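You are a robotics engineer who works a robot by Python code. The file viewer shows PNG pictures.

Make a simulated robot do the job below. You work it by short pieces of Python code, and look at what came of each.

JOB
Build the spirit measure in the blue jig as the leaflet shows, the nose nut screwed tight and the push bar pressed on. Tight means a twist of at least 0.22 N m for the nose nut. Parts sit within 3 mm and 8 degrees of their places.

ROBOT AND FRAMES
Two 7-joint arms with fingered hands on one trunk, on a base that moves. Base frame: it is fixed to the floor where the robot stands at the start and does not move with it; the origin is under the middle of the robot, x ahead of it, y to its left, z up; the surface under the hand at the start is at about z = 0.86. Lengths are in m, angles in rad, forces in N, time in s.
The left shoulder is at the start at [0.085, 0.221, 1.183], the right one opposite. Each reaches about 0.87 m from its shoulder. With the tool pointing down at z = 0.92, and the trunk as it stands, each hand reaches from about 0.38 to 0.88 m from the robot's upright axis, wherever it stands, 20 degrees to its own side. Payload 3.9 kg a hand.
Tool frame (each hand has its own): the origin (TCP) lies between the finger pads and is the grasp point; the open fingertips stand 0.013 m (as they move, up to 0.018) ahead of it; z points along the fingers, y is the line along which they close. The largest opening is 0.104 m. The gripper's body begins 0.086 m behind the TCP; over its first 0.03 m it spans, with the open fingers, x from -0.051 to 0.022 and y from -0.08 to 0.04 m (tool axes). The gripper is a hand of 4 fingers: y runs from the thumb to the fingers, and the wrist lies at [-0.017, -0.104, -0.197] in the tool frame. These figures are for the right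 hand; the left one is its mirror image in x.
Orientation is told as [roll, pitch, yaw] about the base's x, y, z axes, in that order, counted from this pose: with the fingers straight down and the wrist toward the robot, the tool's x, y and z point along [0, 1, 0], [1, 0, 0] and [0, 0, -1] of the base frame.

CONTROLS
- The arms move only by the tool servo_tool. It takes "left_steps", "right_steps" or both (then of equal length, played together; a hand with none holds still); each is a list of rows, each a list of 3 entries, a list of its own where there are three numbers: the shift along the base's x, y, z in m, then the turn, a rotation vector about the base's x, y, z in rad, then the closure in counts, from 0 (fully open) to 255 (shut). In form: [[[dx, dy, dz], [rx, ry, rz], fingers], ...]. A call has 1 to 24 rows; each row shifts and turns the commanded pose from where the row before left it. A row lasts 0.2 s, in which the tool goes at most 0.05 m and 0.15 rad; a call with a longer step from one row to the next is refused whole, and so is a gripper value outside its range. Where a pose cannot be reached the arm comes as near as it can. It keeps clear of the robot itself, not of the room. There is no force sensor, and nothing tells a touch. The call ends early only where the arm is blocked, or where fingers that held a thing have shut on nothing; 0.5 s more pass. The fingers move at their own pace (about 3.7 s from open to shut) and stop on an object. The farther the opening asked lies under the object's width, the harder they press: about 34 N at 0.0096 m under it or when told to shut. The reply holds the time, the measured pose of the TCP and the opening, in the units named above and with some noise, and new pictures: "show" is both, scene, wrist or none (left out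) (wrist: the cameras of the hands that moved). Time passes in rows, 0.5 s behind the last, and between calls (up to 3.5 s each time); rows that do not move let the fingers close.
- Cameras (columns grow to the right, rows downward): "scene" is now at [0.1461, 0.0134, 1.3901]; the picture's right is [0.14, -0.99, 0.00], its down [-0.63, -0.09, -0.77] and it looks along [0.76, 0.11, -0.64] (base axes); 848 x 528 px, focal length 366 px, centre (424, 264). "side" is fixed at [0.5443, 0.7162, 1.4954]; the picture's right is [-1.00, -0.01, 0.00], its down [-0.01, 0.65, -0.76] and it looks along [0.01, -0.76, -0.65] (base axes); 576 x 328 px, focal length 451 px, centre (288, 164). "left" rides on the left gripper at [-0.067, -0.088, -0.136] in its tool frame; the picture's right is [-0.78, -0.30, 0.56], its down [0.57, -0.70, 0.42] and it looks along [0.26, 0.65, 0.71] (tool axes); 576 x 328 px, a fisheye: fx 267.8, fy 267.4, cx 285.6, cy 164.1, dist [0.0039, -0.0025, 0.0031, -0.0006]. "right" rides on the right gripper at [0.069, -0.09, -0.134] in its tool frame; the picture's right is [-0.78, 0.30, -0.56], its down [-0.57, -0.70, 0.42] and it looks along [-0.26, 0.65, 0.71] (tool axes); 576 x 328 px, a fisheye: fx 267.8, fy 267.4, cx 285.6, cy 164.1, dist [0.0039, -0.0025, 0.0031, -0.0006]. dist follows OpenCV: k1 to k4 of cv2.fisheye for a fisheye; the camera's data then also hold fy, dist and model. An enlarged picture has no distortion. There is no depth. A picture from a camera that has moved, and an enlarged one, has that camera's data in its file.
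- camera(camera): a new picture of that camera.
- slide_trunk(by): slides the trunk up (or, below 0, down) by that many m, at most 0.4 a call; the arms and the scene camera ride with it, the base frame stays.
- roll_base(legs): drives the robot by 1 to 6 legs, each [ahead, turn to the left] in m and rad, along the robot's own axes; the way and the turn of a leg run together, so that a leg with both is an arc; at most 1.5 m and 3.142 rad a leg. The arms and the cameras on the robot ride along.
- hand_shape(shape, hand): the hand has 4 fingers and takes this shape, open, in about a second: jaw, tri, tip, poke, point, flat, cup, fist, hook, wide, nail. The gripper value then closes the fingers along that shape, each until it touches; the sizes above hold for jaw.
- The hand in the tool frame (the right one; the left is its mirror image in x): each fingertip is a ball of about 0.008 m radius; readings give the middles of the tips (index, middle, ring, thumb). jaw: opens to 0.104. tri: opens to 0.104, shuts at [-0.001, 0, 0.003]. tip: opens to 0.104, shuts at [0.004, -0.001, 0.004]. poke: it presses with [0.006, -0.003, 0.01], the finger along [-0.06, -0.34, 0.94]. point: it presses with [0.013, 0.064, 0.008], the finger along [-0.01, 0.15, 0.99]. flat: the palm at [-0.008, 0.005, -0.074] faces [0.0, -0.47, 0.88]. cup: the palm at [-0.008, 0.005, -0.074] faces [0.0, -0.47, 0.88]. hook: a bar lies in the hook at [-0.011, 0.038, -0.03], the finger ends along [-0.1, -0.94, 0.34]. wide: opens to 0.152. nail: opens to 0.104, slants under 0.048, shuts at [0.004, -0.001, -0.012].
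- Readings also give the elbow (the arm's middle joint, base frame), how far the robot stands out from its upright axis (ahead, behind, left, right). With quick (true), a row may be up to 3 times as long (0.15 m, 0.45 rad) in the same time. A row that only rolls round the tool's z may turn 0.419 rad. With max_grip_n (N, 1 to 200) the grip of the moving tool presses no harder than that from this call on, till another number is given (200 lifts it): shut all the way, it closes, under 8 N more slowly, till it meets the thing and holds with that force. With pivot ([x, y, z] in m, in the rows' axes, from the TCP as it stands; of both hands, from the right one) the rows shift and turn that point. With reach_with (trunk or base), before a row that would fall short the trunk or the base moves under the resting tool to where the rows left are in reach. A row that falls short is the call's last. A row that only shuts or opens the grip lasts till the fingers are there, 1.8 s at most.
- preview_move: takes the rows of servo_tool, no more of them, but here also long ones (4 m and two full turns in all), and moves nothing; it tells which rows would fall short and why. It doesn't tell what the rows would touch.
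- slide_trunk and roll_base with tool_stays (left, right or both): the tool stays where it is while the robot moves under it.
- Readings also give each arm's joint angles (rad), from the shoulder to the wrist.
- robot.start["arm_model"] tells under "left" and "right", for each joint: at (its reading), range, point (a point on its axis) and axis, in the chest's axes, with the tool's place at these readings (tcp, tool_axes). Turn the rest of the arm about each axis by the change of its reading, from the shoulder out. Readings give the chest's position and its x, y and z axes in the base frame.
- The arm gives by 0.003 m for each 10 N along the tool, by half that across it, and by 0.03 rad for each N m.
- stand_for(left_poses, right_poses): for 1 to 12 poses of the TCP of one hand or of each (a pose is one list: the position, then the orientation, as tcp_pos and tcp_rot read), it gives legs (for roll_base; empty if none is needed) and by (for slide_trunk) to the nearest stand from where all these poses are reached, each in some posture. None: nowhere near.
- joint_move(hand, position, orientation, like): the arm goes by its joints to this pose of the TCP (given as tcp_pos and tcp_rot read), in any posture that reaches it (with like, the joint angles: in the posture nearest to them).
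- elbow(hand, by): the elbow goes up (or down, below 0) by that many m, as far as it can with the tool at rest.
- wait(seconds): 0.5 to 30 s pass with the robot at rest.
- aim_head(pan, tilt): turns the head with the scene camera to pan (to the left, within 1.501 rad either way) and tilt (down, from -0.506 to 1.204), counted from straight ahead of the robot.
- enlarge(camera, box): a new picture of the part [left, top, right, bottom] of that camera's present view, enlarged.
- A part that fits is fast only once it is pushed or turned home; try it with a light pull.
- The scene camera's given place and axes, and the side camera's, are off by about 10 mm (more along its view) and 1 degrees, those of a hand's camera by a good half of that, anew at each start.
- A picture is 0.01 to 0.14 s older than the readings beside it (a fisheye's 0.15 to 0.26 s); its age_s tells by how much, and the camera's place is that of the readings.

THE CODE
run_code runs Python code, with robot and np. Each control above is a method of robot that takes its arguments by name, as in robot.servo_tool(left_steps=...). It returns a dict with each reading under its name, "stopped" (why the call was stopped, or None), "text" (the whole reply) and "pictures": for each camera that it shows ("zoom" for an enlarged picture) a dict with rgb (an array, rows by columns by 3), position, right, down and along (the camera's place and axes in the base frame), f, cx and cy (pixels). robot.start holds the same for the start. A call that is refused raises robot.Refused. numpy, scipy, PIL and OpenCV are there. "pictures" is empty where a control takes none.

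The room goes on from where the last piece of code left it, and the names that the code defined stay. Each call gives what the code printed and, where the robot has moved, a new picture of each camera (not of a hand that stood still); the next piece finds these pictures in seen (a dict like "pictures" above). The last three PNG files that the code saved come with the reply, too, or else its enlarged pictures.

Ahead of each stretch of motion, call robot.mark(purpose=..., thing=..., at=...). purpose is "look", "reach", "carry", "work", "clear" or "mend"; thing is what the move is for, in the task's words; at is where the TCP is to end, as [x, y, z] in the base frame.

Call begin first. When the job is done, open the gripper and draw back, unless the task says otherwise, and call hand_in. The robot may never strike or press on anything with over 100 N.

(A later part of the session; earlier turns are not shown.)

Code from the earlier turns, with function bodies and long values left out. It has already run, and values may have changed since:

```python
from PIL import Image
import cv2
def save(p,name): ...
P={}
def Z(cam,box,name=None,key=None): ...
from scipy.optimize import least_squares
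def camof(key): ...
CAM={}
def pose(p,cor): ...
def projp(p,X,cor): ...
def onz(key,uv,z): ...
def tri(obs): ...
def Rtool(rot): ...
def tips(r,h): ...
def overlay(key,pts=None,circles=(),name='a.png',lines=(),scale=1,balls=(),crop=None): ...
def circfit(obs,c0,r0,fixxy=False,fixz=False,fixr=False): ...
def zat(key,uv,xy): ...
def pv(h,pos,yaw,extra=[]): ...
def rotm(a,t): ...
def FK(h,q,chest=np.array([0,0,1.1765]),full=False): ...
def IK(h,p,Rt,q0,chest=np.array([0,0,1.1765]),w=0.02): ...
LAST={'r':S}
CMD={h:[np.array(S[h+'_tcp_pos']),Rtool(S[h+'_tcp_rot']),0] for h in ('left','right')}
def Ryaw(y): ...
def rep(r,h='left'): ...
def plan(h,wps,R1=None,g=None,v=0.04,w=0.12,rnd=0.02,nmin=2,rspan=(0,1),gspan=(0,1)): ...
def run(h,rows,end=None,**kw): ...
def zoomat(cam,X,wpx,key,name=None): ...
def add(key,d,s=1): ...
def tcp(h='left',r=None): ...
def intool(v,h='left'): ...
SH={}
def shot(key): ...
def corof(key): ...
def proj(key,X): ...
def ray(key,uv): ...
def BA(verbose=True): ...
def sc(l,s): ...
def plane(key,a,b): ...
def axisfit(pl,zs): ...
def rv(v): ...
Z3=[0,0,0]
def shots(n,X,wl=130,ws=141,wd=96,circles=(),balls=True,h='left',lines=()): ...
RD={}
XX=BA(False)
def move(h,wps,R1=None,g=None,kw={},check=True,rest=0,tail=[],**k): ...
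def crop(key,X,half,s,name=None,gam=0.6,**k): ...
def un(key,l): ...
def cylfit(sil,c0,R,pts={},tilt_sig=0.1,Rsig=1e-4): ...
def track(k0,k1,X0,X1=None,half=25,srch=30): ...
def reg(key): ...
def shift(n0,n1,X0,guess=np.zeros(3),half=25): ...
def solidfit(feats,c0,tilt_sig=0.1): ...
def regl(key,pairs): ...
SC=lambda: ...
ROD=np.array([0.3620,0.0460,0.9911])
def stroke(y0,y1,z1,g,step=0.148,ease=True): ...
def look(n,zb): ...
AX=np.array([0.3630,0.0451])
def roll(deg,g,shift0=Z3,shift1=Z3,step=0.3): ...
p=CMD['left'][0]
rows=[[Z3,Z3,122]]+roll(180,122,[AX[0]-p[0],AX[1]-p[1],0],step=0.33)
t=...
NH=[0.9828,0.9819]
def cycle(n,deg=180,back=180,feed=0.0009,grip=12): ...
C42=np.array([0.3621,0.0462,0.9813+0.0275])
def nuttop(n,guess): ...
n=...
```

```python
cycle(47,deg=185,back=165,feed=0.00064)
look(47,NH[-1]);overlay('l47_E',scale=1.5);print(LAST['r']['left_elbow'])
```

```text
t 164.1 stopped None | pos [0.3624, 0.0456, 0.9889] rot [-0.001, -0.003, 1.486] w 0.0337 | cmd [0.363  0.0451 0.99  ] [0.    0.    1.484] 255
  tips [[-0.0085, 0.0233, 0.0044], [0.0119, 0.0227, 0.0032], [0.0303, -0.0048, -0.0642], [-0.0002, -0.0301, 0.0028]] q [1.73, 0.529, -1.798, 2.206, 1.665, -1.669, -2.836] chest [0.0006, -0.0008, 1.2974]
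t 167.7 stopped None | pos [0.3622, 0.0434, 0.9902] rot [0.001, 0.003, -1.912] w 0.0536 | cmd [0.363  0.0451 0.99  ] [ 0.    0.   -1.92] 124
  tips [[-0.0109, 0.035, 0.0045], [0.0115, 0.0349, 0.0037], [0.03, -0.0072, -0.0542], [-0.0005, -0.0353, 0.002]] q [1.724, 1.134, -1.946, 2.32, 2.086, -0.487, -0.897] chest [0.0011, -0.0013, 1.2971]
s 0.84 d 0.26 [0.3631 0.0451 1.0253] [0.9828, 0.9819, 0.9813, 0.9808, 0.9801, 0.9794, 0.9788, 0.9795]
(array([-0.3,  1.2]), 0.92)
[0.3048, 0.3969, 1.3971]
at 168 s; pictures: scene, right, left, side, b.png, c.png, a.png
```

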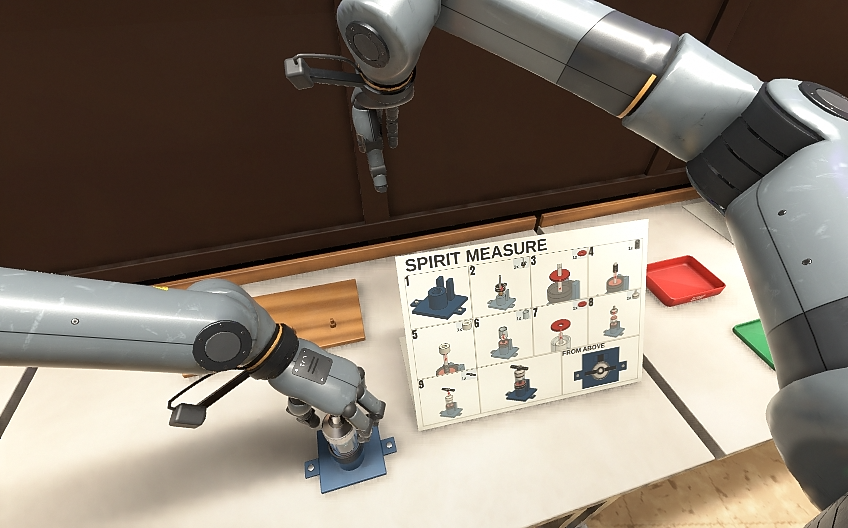

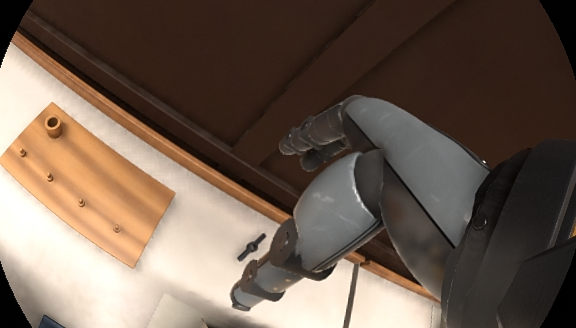

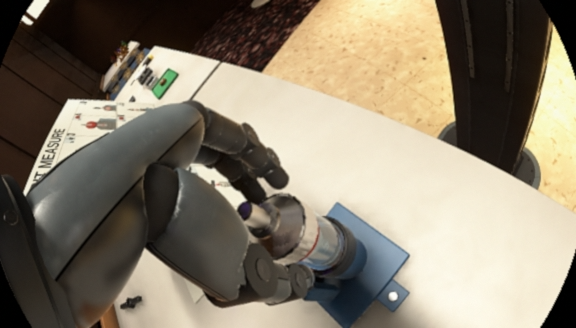

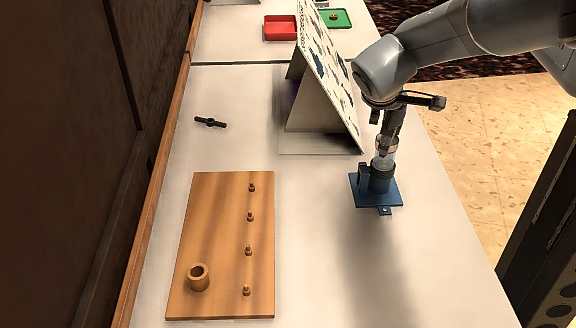

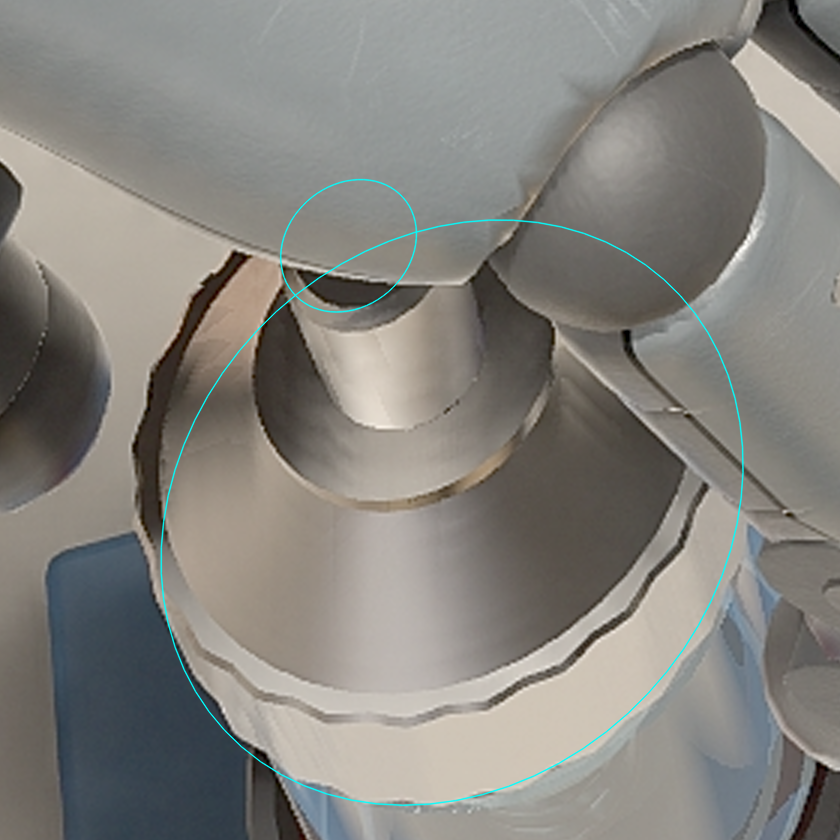

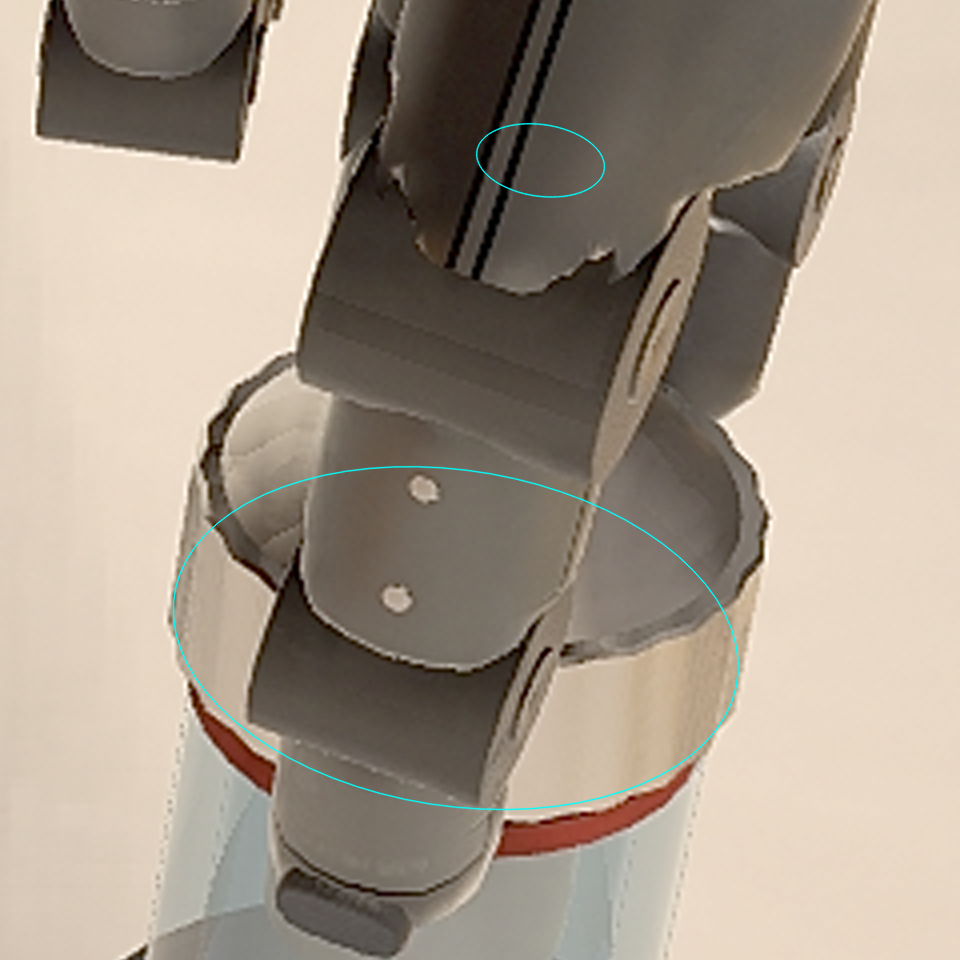

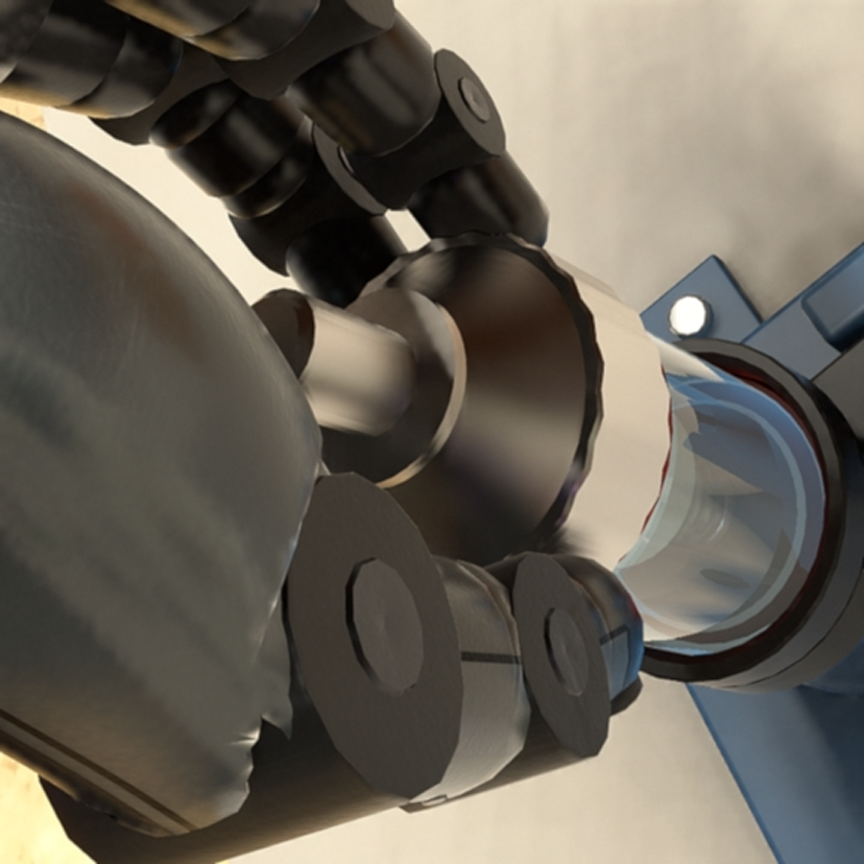

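```python
NH[-1]=0.9782
C47=np.array([0.3621,0.0451,0.9782+0.0275])
import copy
for c in 'sd': P[c+'470_A']=copy.deepcopy(P[c+'47_A']);CAM[c+'470_A']=camof(c+'47_A')
SH['s470']=SH['s47'].copy()
def nuttop(n,guess):
    gs=guess-[0,0,0.0458-0.0275];dl=gs-C47
    zoomat('scene',guess-[0,0,.03],141,f's{n}_A');zoomat('side',guess-[0,0,.03],96,f'd{n}_A');reg(f's{n}_A');o={}
    for c,off,half in (('s',[-0.011,0.002,0],24),('d',[-0.016,0.006,-0.014],22)):
        k=f'{c}{n}_A';u,q=track(f'{c}470_A',k,C47+off,C47+off+dl,half=half,srch=12)
        o[k]=proj(k,gs)+u-proj(k,C47+off+dl);print(c,round(float(q),2),end=' ')
    TOPS[n]=tri(o)+[0,0,0.0458-0.0275];return TOPS[n]
TOPS={47:C47+[0,0,.0183]}
for n in (48,49):
    cycle(n,165,165,feed=0.00057)
    if NH[-2]-NH[-1]<0.00035: break
def strip(ns):
    ims=[np.vstack([crop(f's{n}_A',TOPS[n]-[0.006,0,.035],110,2),crop(f'd{n}_A',TOPS[n]-[0.008,0,.045],55,4)]) for n in ns]
    Image.fromarray(np.hstack(ims)).save('b.png')
strip(range(47,n+1));overlay(f'l{n}_E',scale=1.5);
```

```text
t 171.8 stopped None | pos [0.3623, 0.0437, 0.9895] rot [0.006, -0.004, 1.485] w 0.0346 | cmd [0.363  0.0451 0.9894] [0.    0.    1.484] 255
  tips [[-0.0091, 0.0251, 0.0039], [0.0106, 0.0247, 0.0032], [0.0306, -0.0062, -0.0633], [-0.0004, -0.0282, 0.0025]] q [1.724, 0.529, -1.791, 2.203, 1.669, -1.677, -2.843] chest [0.0006, 0.0001, 1.296]
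t 175.3 stopped None | pos [0.3633, 0.0442, 0.9881] rot [0.002, -0.002, -1.915] w 0.0537 | cmd [0.363  0.0451 0.9894] [ 0.    0.   -1.92] 124
  tips [[-0.0105, 0.0357, 0.0046], [0.0105, 0.0352, 0.0041], [0.0309, -0.007, -0.0543], [-0.0004, -0.0363, 0.0028]] q [1.686, 1.145, -1.913, 2.321, 2.054, -0.504, -0.881] chest [0.0006, -0.0004, 1.2956]
s 0.97 d 0.98 [0.362  0.0459 1.0236] [0.9828, 0.9819, 0.9813, 0.9808, 0.9801, 0.9794, 0.9788, 0.9782, 0.9778]
t 179.6 stopped None | pos [0.3547, 0.0463, 0.9897] rot [0.01, -0.006, 1.485] w 0.0278 | cmd [0.363  0.0451 0.9888] [0.    0.    1.484] 255
  tips [[-0.0094, 0.0251, 0.0039], [0.0108, 0.0133, 0.0009], [0.0298, -0.004, -0.0636], [0.0, -0.0215, 0.002]] q [1.71, 0.534, -1.784, 2.213, 1.665, -1.686, -2.838] chest [-0.0026, 0.001, 1.2968]
t 183.9 stopped None | pos [0.3609, 0.0451, 0.9873] rot [0.001, 0.004, -1.917] w 0.0541 | cmd [0.363  0.0451 0.9888] [ 0.    0.   -1.92] 124
  tips [[-0.0099, 0.0336, 0.004], [0.0105, 0.0348, 0.0039], [0.0296, -0.007, -0.0535], [0.0001, -0.0358, 0.0036]] q [1.662, 1.155, -1.897, 2.327, 2.021, -0.517, -0.866] chest [-0.0001, -0.0007, 1.2984]
s 0.91 d 0.98 [0.362  0.0456 1.0234] [0.9828, 0.9819, 0.9813, 0.9808, 0.9801, 0.9794, 0.9788, 0.9782, 0.9778, 0.9776]
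at 184 s; pictures: scene, side, b.png, a.png
```

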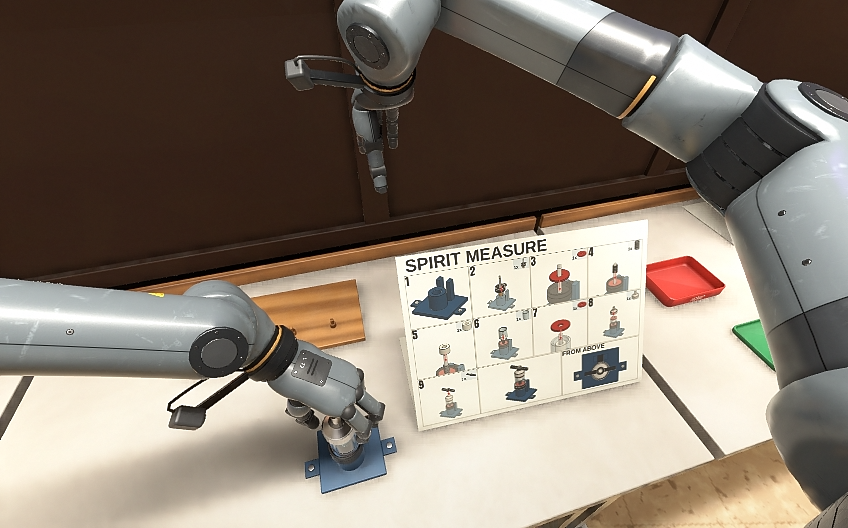

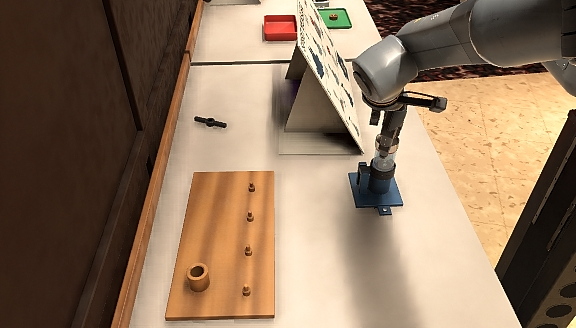

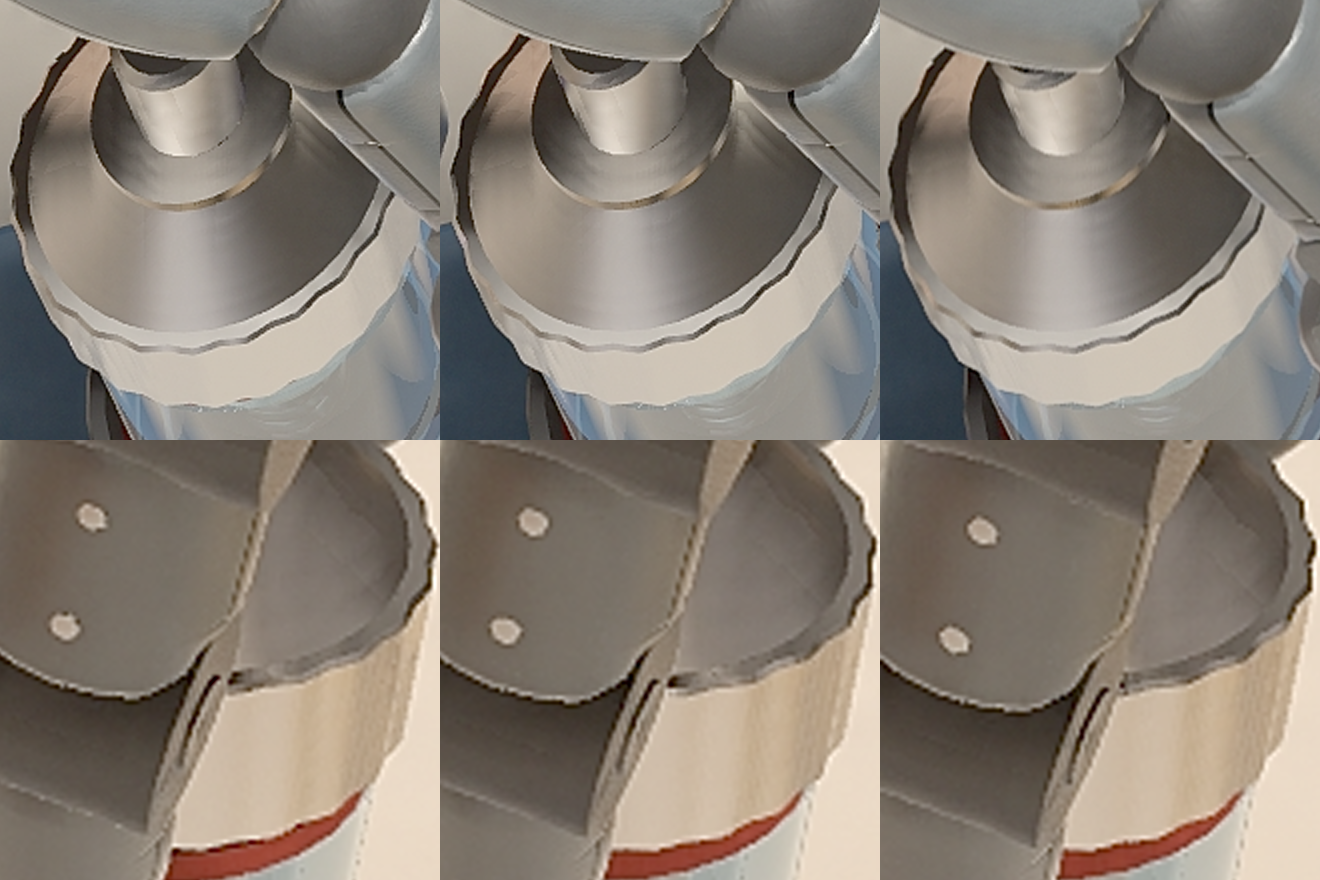

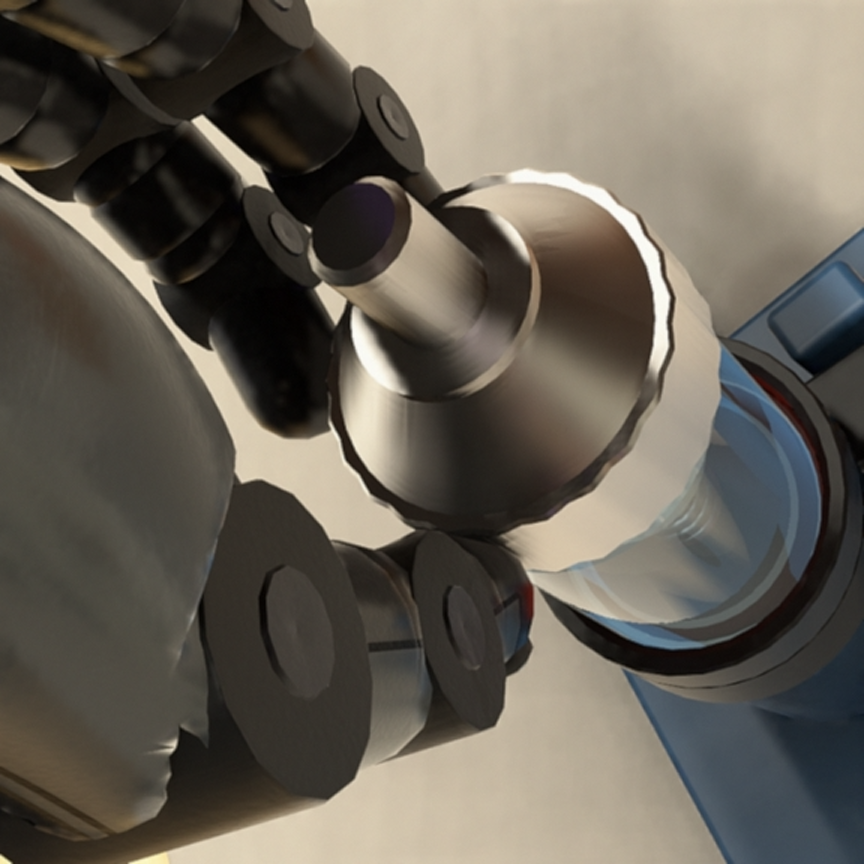

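```python
def knurl(key,c,zb):
    "phase of the knurl (deg) from the band's top edge in a scene enlargement"
    g=cv2.GaussianBlur(cv2.cvtColor(P[key]['rgb'],cv2.COLOR_RGB2GRAY).astype(np.float32),(0,0),0.7)
    an=np.radians(np.arange(120,240,0.5));rr=np.arange(0.0195,0.0245,0.00005)
    X=np.array([[c[0]+r_*np.cos(a),c[1]+r_*np.sin(a),zb+0.0145] for r_ in rr for a in an]);u=(proj(key,X)-0.5).astype(np.float32).reshape(len(rr),len(an),2)
    return cv2.remap(g,u[...,0],u[...,1],cv2.INTER_CUBIC)
def snap(n):
    X=np.array([0.362,0.0456,0.993]);RD[n]=LAST['r']
    zoomat('scene',X,141,f's{n}_A');zoomat('side',X,96,f'd{n}_A');zoomat('left',X,150,f'l{n}_A');reg(f's{n}_A')
    P[f'l{n}_F']=robot.camera(camera='left')['pictures']['left']
    u,q=track('s470_A',f's{n}_A',C47+[-0.011,0.002,0],C47+[-0.011,0.002,-0.0006],half=24,srch=20)
    TOPS[n]=onz(f's{n}_A',u,C47[2]-0.0006)-[-0.011,0.002,0]+[0,0,.0183];print('nut centre',TOPS[n],round(float(q),2))
def kstrip(ns):
    im=np.vstack([cv2.resize(knurl(f's{n}_A',TOPS[n],0.9776),(1200,150)) for n in ns])
    im=(255*(np.clip(im,0,255)/255)**0.6).astype(np.uint8);im[::150]=255;im[:,::100][::6]=0;Image.fromarray(im).save('b.png')
robot.mark(purpose='work',thing='nose nut',at=[0.3625,0.0451,0.989])
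snap(50)
r=run('left',[[[-0.0005,0.0002,0.0003],Z3,130],[Z3,Z3,255]],max_grip_n=22);snap(51)
r=run('left',[[Z3,[0,0,-0.035],255]]*3+[[Z3,Z3,255]]);snap(52)
kstrip([48,49,50,51,52]);overlay('l52_A',scale=1.5);
```

```text
nut centre [0.362  0.0455 1.0234] 0.92
t 185.6 stopped None | pos [0.3609, 0.0471, 0.9897] rot [0.001, 0.002, -1.917] w 0.0333 | cmd [0.3625 0.0453 0.9891] [ 0.    0.   -1.92] 255
  tips [[-0.0094, 0.0245, 0.0041], [0.0112, 0.025, 0.004], [0.0297, -0.0073, -0.0591], [0.0, -0.0268, 0.0026]] q [1.662, 1.159, -1.897, 2.33, 2.021, -0.518, -0.866] chest [-0.0004, -0.0006, 1.2984]
nut centre [0.3628 0.0456 1.0234] 0.9
t 186.6 stopped None | pos [0.36, 0.046, 0.9886] rot [0.004, 0.004, -2.013] w 0.0329 | cmd [0.3625 0.0453 0.9891] [ 0.     0.    -2.025] 255
  tips [[-0.0094, 0.0245, 0.0041], [0.0109, 0.024, 0.0043], [0.0297, -0.0046, -0.0644], [-0.0017, -0.0271, 0.0029]] q [1.621, 1.143, -1.836, 2.293, 2.082, -0.602, -0.986] chest [0.0003, -0.0005, 1.2984]
nut centre [0.3625 0.0464 1.0234] 0.84
at 187 s; pictures: scene, left, side, b.png, a.png
```

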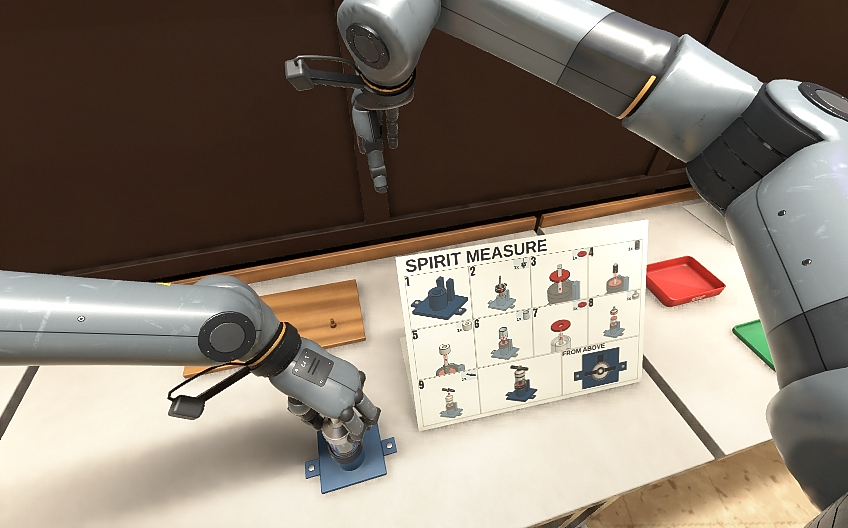

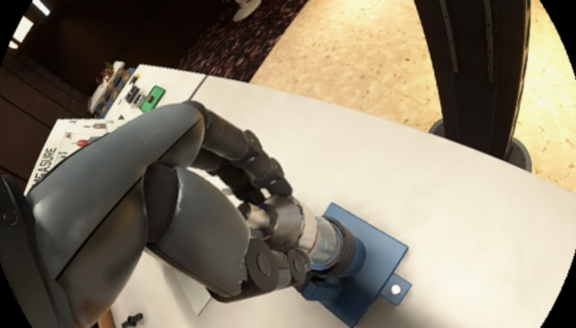

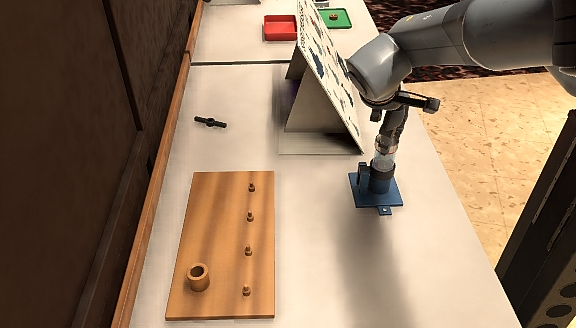

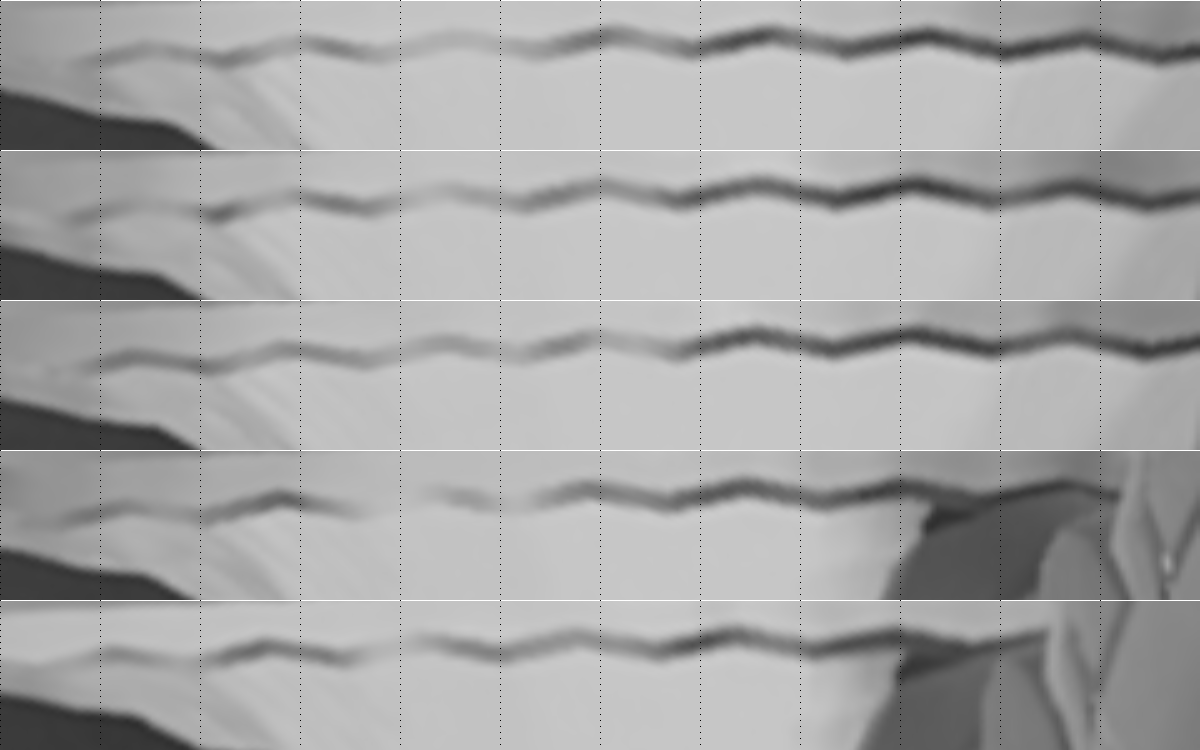

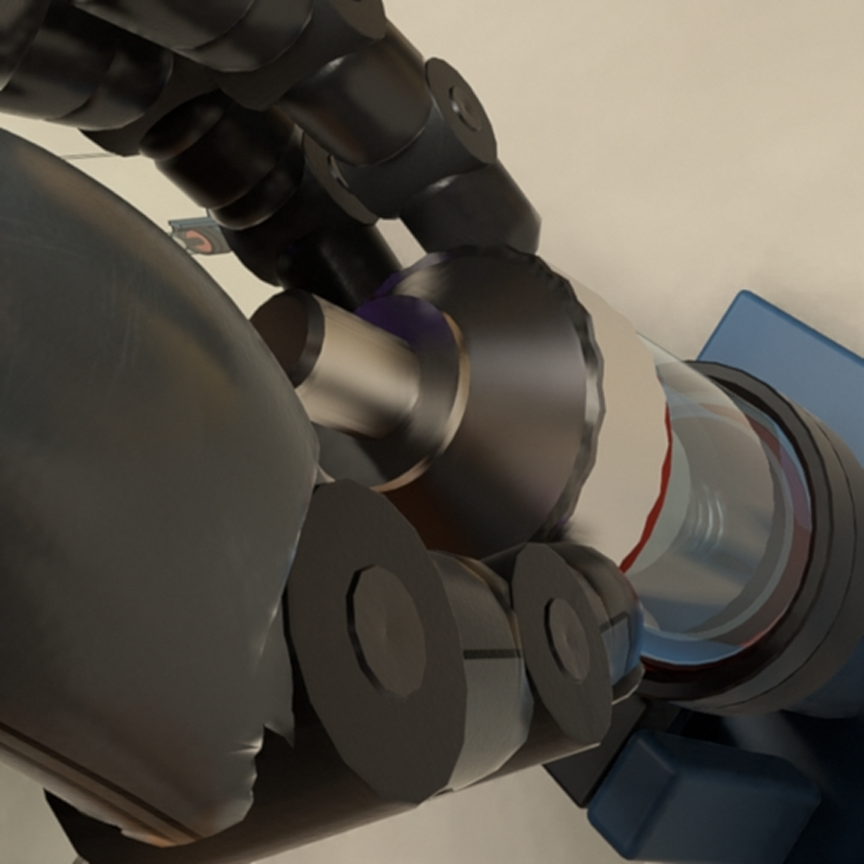

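```python
r=run('left',[[Z3,[0,0,-0.03],255]]*3+[[Z3,Z3,255]]);snap(53)
robot.mark(purpose='clear',thing='nose nut',at=[0.3625,0.0453,0.989])
r=run('left',[[Z3,Z3,124]]);snap(54)
kstrip([50,51,52,53,54])
def handrot(a,b):
    ga,gb=[cv2.cvtColor(P[f'l{n}_F']['rgb'],cv2.COLOR_RGB2GRAY) for n in (a,b)]
    m=np.zeros_like(ga);m[5:95,70:400]=255;m[10:190,330:540]=255
    p0=cv2.goodFeaturesToTrack(ga,200,0.01,6,mask=m);p1,st,_=cv2.calcOpticalFlowPyrLK(ga,gb,p0,None,winSize=(15,15));ok=st[:,0]>0
    A=np.array([ray(f'l{a}_F',u)[1] for u in p0[ok,0]]);B=np.array([ray(f'l{a}_F',u)[1] for u in p1[ok,0]])
    o=least_squares(lambda x:(B@rv(x).T-A).ravel()*300,np.zeros(3),loss='cauchy',f_scale=0.3);return o.x
print('camera turn 51-52',handrot(51,52),'52-53',handrot(52,53),'spring-back',handrot(53,54))
crop('d54_A',[.362,.0456,.985],120,4,'c.png');
```

```text
t 187.6 stopped None | pos [0.3601, 0.0457, 0.9887] rot [0.003, 0.003, -2.101] w 0.0325 | cmd [0.3625 0.0453 0.9891] [ 0.     0.    -2.115] 255
  tips [[-0.0094, 0.0245, 0.0041], [0.0109, 0.024, 0.0043], [0.0297, -0.0038, -0.064], [-0.003, -0.0273, 0.0023]] q [1.602, 1.117, -1.798, 2.255, 2.133, -0.672, -1.087] chest [-0.0006, 0.0009, 1.2982]
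nut centre [0.3624 0.0464 1.0234] 0.66
t 189.0 stopped None | pos [0.3619, 0.0451, 0.9896] rot [0.005, 0.004, -2.111] w 0.0536 | cmd [0.3625 0.0453 0.9891] [ 0.     0.    -2.115] 124
  tips [[-0.0099, 0.0342, 0.004], [0.0112, 0.0342, 0.0041], [0.0296, -0.0068, -0.0558], [0.0, -0.0361, 0.0031]] q [1.6, 1.114, -1.794, 2.251, 2.138, -0.679, -1.098] chest [-0.0007, 0.0004, 1.2981]
nut centre [0.3627 0.0461 1.0234] 0.65
camera turn 51-52 [ 0.0004 -0.0059 -0.0841] 52-53 [ 0.0005 -0.0052 -0.092 ] spring-back [-0.0019 -0.002  -0.0134]
at 189 s; pictures: scene, left, side, b.png, c.png
```

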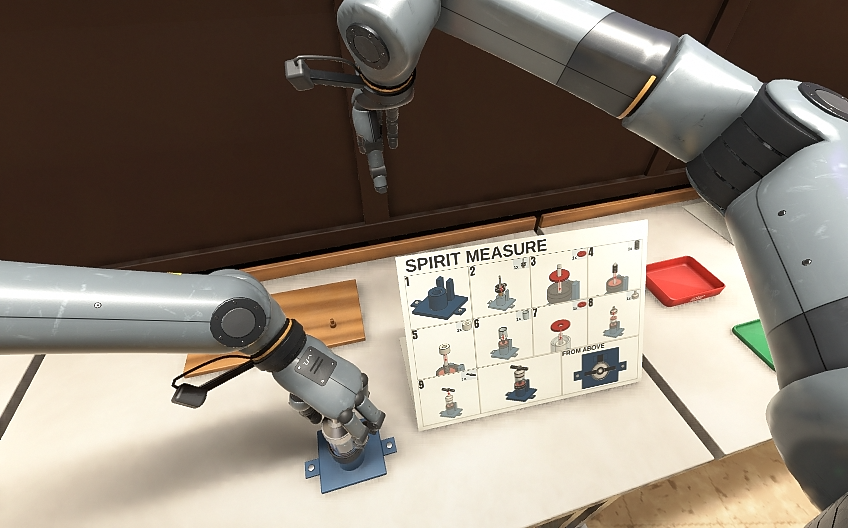

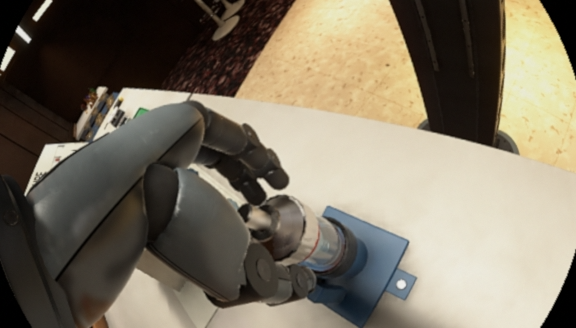

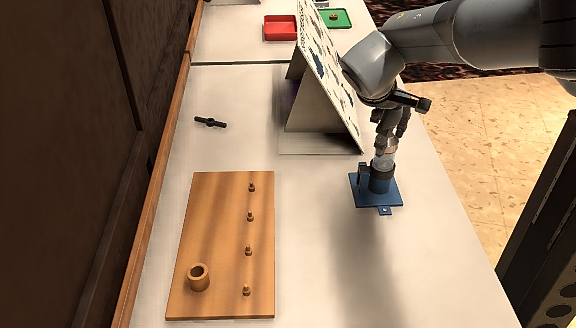

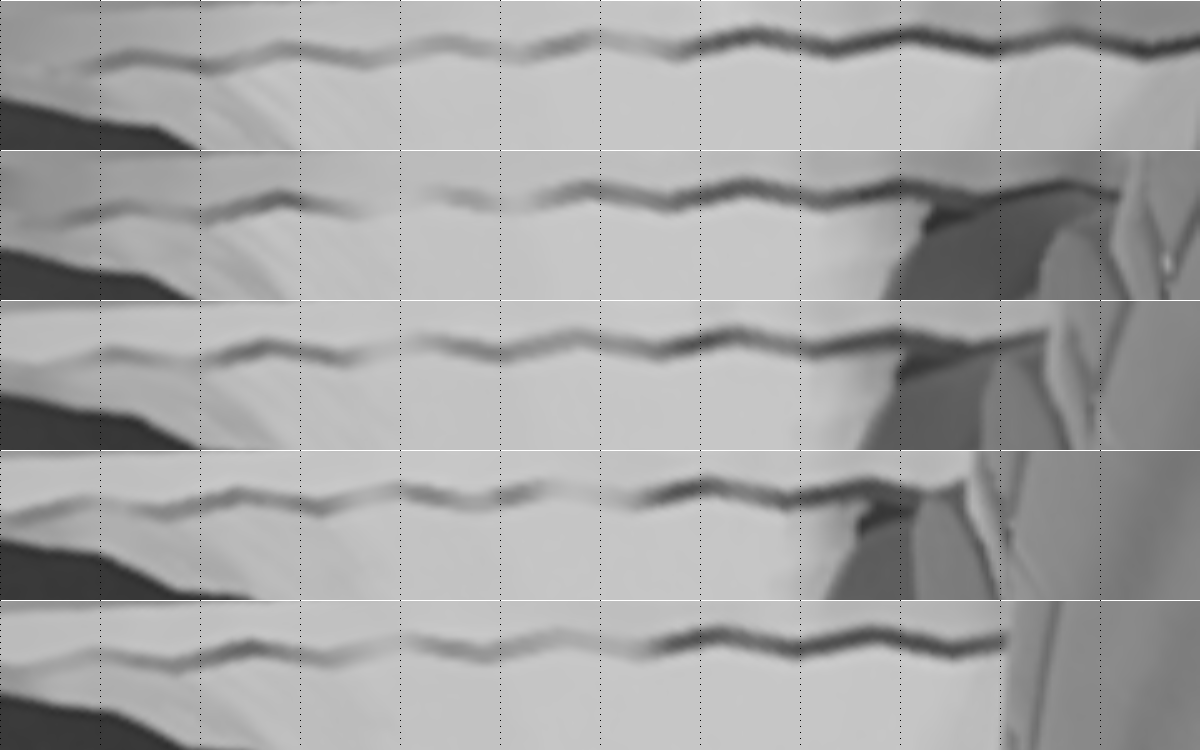

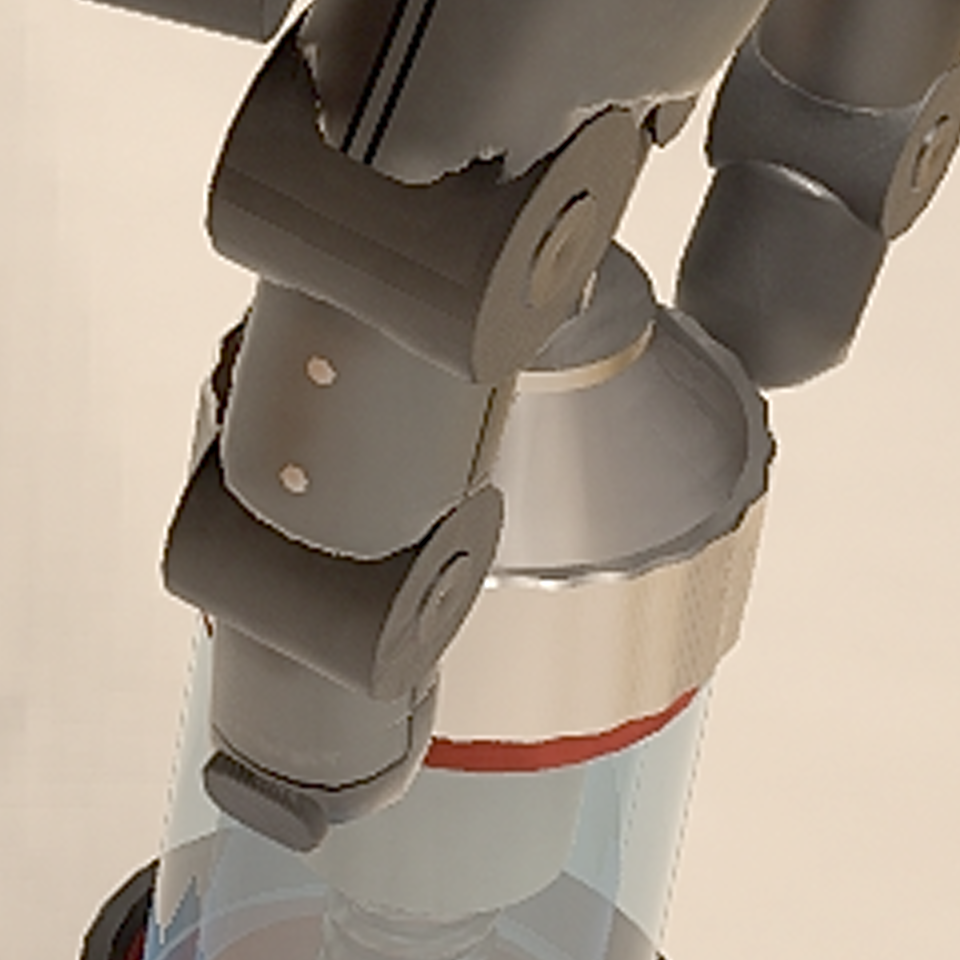

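```python
zoomat('right',XX['bar'],96,'r54_bar')
crop('l14_bar',XX['bar'],150,3,'a.png',gam=0.5);crop('d_bar',XX['bar'],110,4,'b.png',gam=0.5);crop('r54_bar',XX['bar'],130,3,'c.png',gam=0.5);
print(LAST['r']['text'])
P['s54_F']=robot.camera(camera='scene')['pictures']['scene']
print('table edge',onz('s54_F',(545,525),0.861),onz('s54_F',(765,440),0.861))
```

```text
time: 189.0
left_tcp_pos: [0.3619, 0.0451, 0.9896]
left_tcp_rot: [0.005, 0.004, -2.111]
left_grip_width: 0.0536
left_shape: tri
left_fingertips: [[-0.0099, 0.0342, 0.004], [0.0112, 0.0342, 0.0041], [0.0296, -0.0068, -0.0558], [0.0, -0.0361, 0.0031]]
left_joint angles: [1.6, 1.114, -1.794, 2.251, 2.138, -0.679, -1.098]
left_elbow: [0.3116, 0.3977, 1.3748]
right_tcp_pos: [0.6281, -0.0587, 1.2238]
right_tcp_rot: [0.002, 0.001, 0.0]
right_grip_width: 0.1039
right_shape: jaw
right_fingertips: [[0.012, 0.0583, 0.0025], [-0.0111, 0.0599, 0.0032], [-0.0352, 0.0601, -0.0002], [-0.0003, -0.0596, 0.0018]]
right_joint angles: [1.463, 0.906, -0.972, 1.515, -2.005, 1.457, -2.26]
right_elbow: [0.3434, -0.3562, 1.3495]
left joints allow a turn about the tool's z of: [2.967, -0.349]
trunk travel left (down, up): [-0.75, 0.19]
robot x, y, heading: [0.001, -0.0026, -0.004]
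stands out: [0.705, 0.235, 0.475, 0.433]
chest position: [-0.0007, 0.0004, 1.2981]
chest axes: [[1.0, -0.0003, -0.0002], [0.0003, 1.0, -0.0001], [0.0002, 0.0001, 1.0]]
head pan, tilt: [-0.22, 0.78]
table edge [ 0.2127 -0.2176  0.861 ] [ 0.2425 -0.6252  0.861 ]
at 189 s; pictures: a.png, b.png, c.png
```

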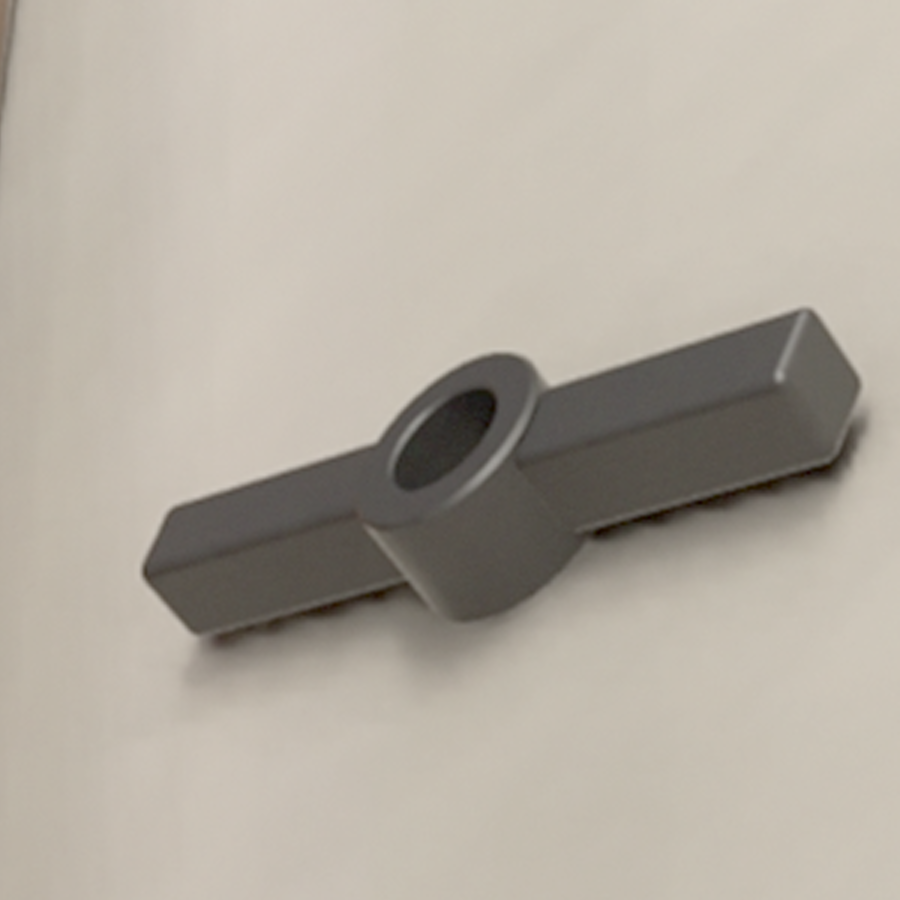

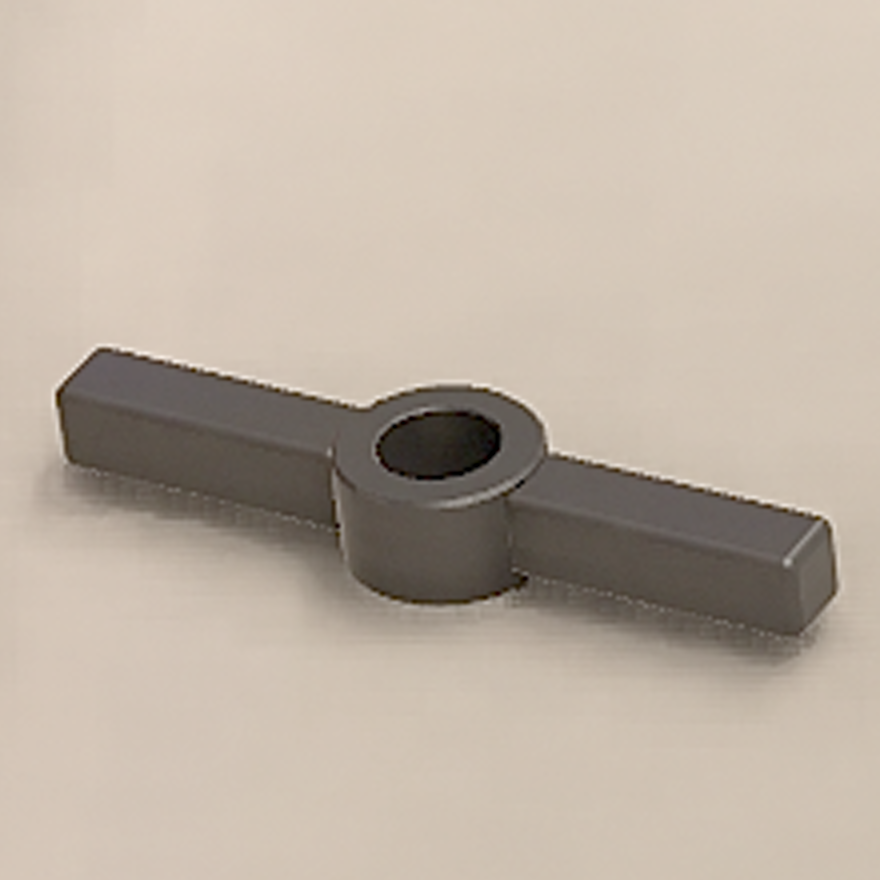

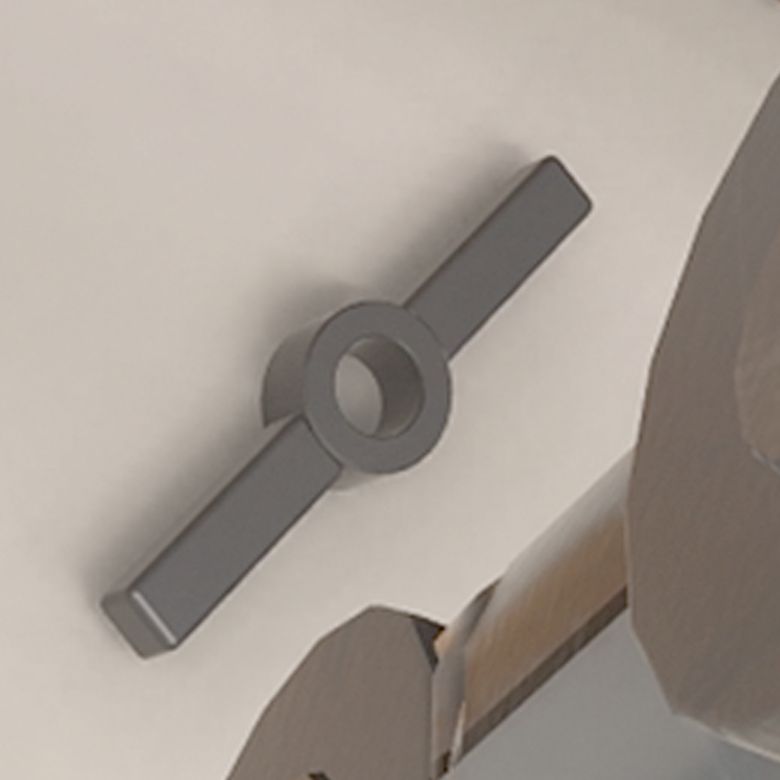

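```python
l,d,rr='l14_bar','d_bar','r54_bar'
def t3(a,b,c):
    o={}
    for k,u in ((l,a),(d,b),(rr,c)):
        if u: o[k]=un(k,[u])[0]
    X=tri(o);print(X,{k:(proj(k,X)-u).round(1).tolist() for k,u in o.items()});return X
HB=t3((443,437),(439,441),(378,386))
A=t3((145,570),(60,398),(551,155));B_=t3((780,377),(787,563),(131,590));C_=t3((808,310),(826,520),(176,643));D_=t3((174,508),(102,349),(593,205))
t3((832,460),(797,634),(101,602))
print('dir',np.degrees(np.arctan2(*((A+D_)-(B_+C_))[1::-1])),np.linalg.norm(A-B_),np.linalg.norm(A-D_))
print(circfit({l:un(l,[(505,353),(360,510),(480,490)]),d:un(d,[(331,450),(549,437),(440,384),(440,505)]),rr:un(rr,[(303,390),(452,385),(378,301),(378,474)])},HB,.011))
print(circfit({l:un(l,[(470,622),(560,570)]),d:un(d,[(440,603),(360,583)]),rr:un(rr,[(262,395)])},HB-[0,0,.014],.011,fixxy=True))
Z('side',[255,0,385,160],'a.png','d54_L');Z('scene',[385,240,526,328],'b.png','s54_L')
print('upstand top',tri({'s54_F':(536,216),'0_side':(187,66)}))
```

```text
[ 0.7394 -0.1837  0.875 ] {'l14_bar': [-0.1, 2.3], 'd_bar': [1.4, -1.0], 'r54_bar': [0.4, -0.6]}
[ 0.7801 -0.1947  0.8732] {'l14_bar': [-0.1, 4.3], 'd_bar': [1.7, -2.4], 'r54_bar': [0.2, -0.1]}
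[ 0.7018 -0.1648  0.8734] {'l14_bar': [-1.1, 2.5], 'd_bar': [1.3, -0.9], 'r54_bar': [0.2, 0.1]}
[ 0.699  -0.1729  0.873 ] {'l14_bar': [-0.7, 2.3], 'd_bar': [0.8, -1.0], 'r54_bar': [-0.1, 0.3]}
[ 0.7772 -0.2032  0.8732] {'l14_bar': [-0.1, 3.3], 'd_bar': [1.5, -1.7], 'r54_bar': [0.3, -0.2]}
[ 0.7019 -0.1649  0.8642] {'l14_bar': [-0.6, 0.8], 'd_bar': [0.7, -0.2], 'r54_bar': [0.2, -0.1]}
dir -21.01708174688962 0.08378996074564492 0.00897336214112454
[ 0.7395 -0.184   0.8742  0.011 ]
[ 0.7394 -0.1837  0.863   0.0115]
upstand top [ 0.8617 -0.4959  0.8698]
at 189 s; pictures: a.png, b.png
```

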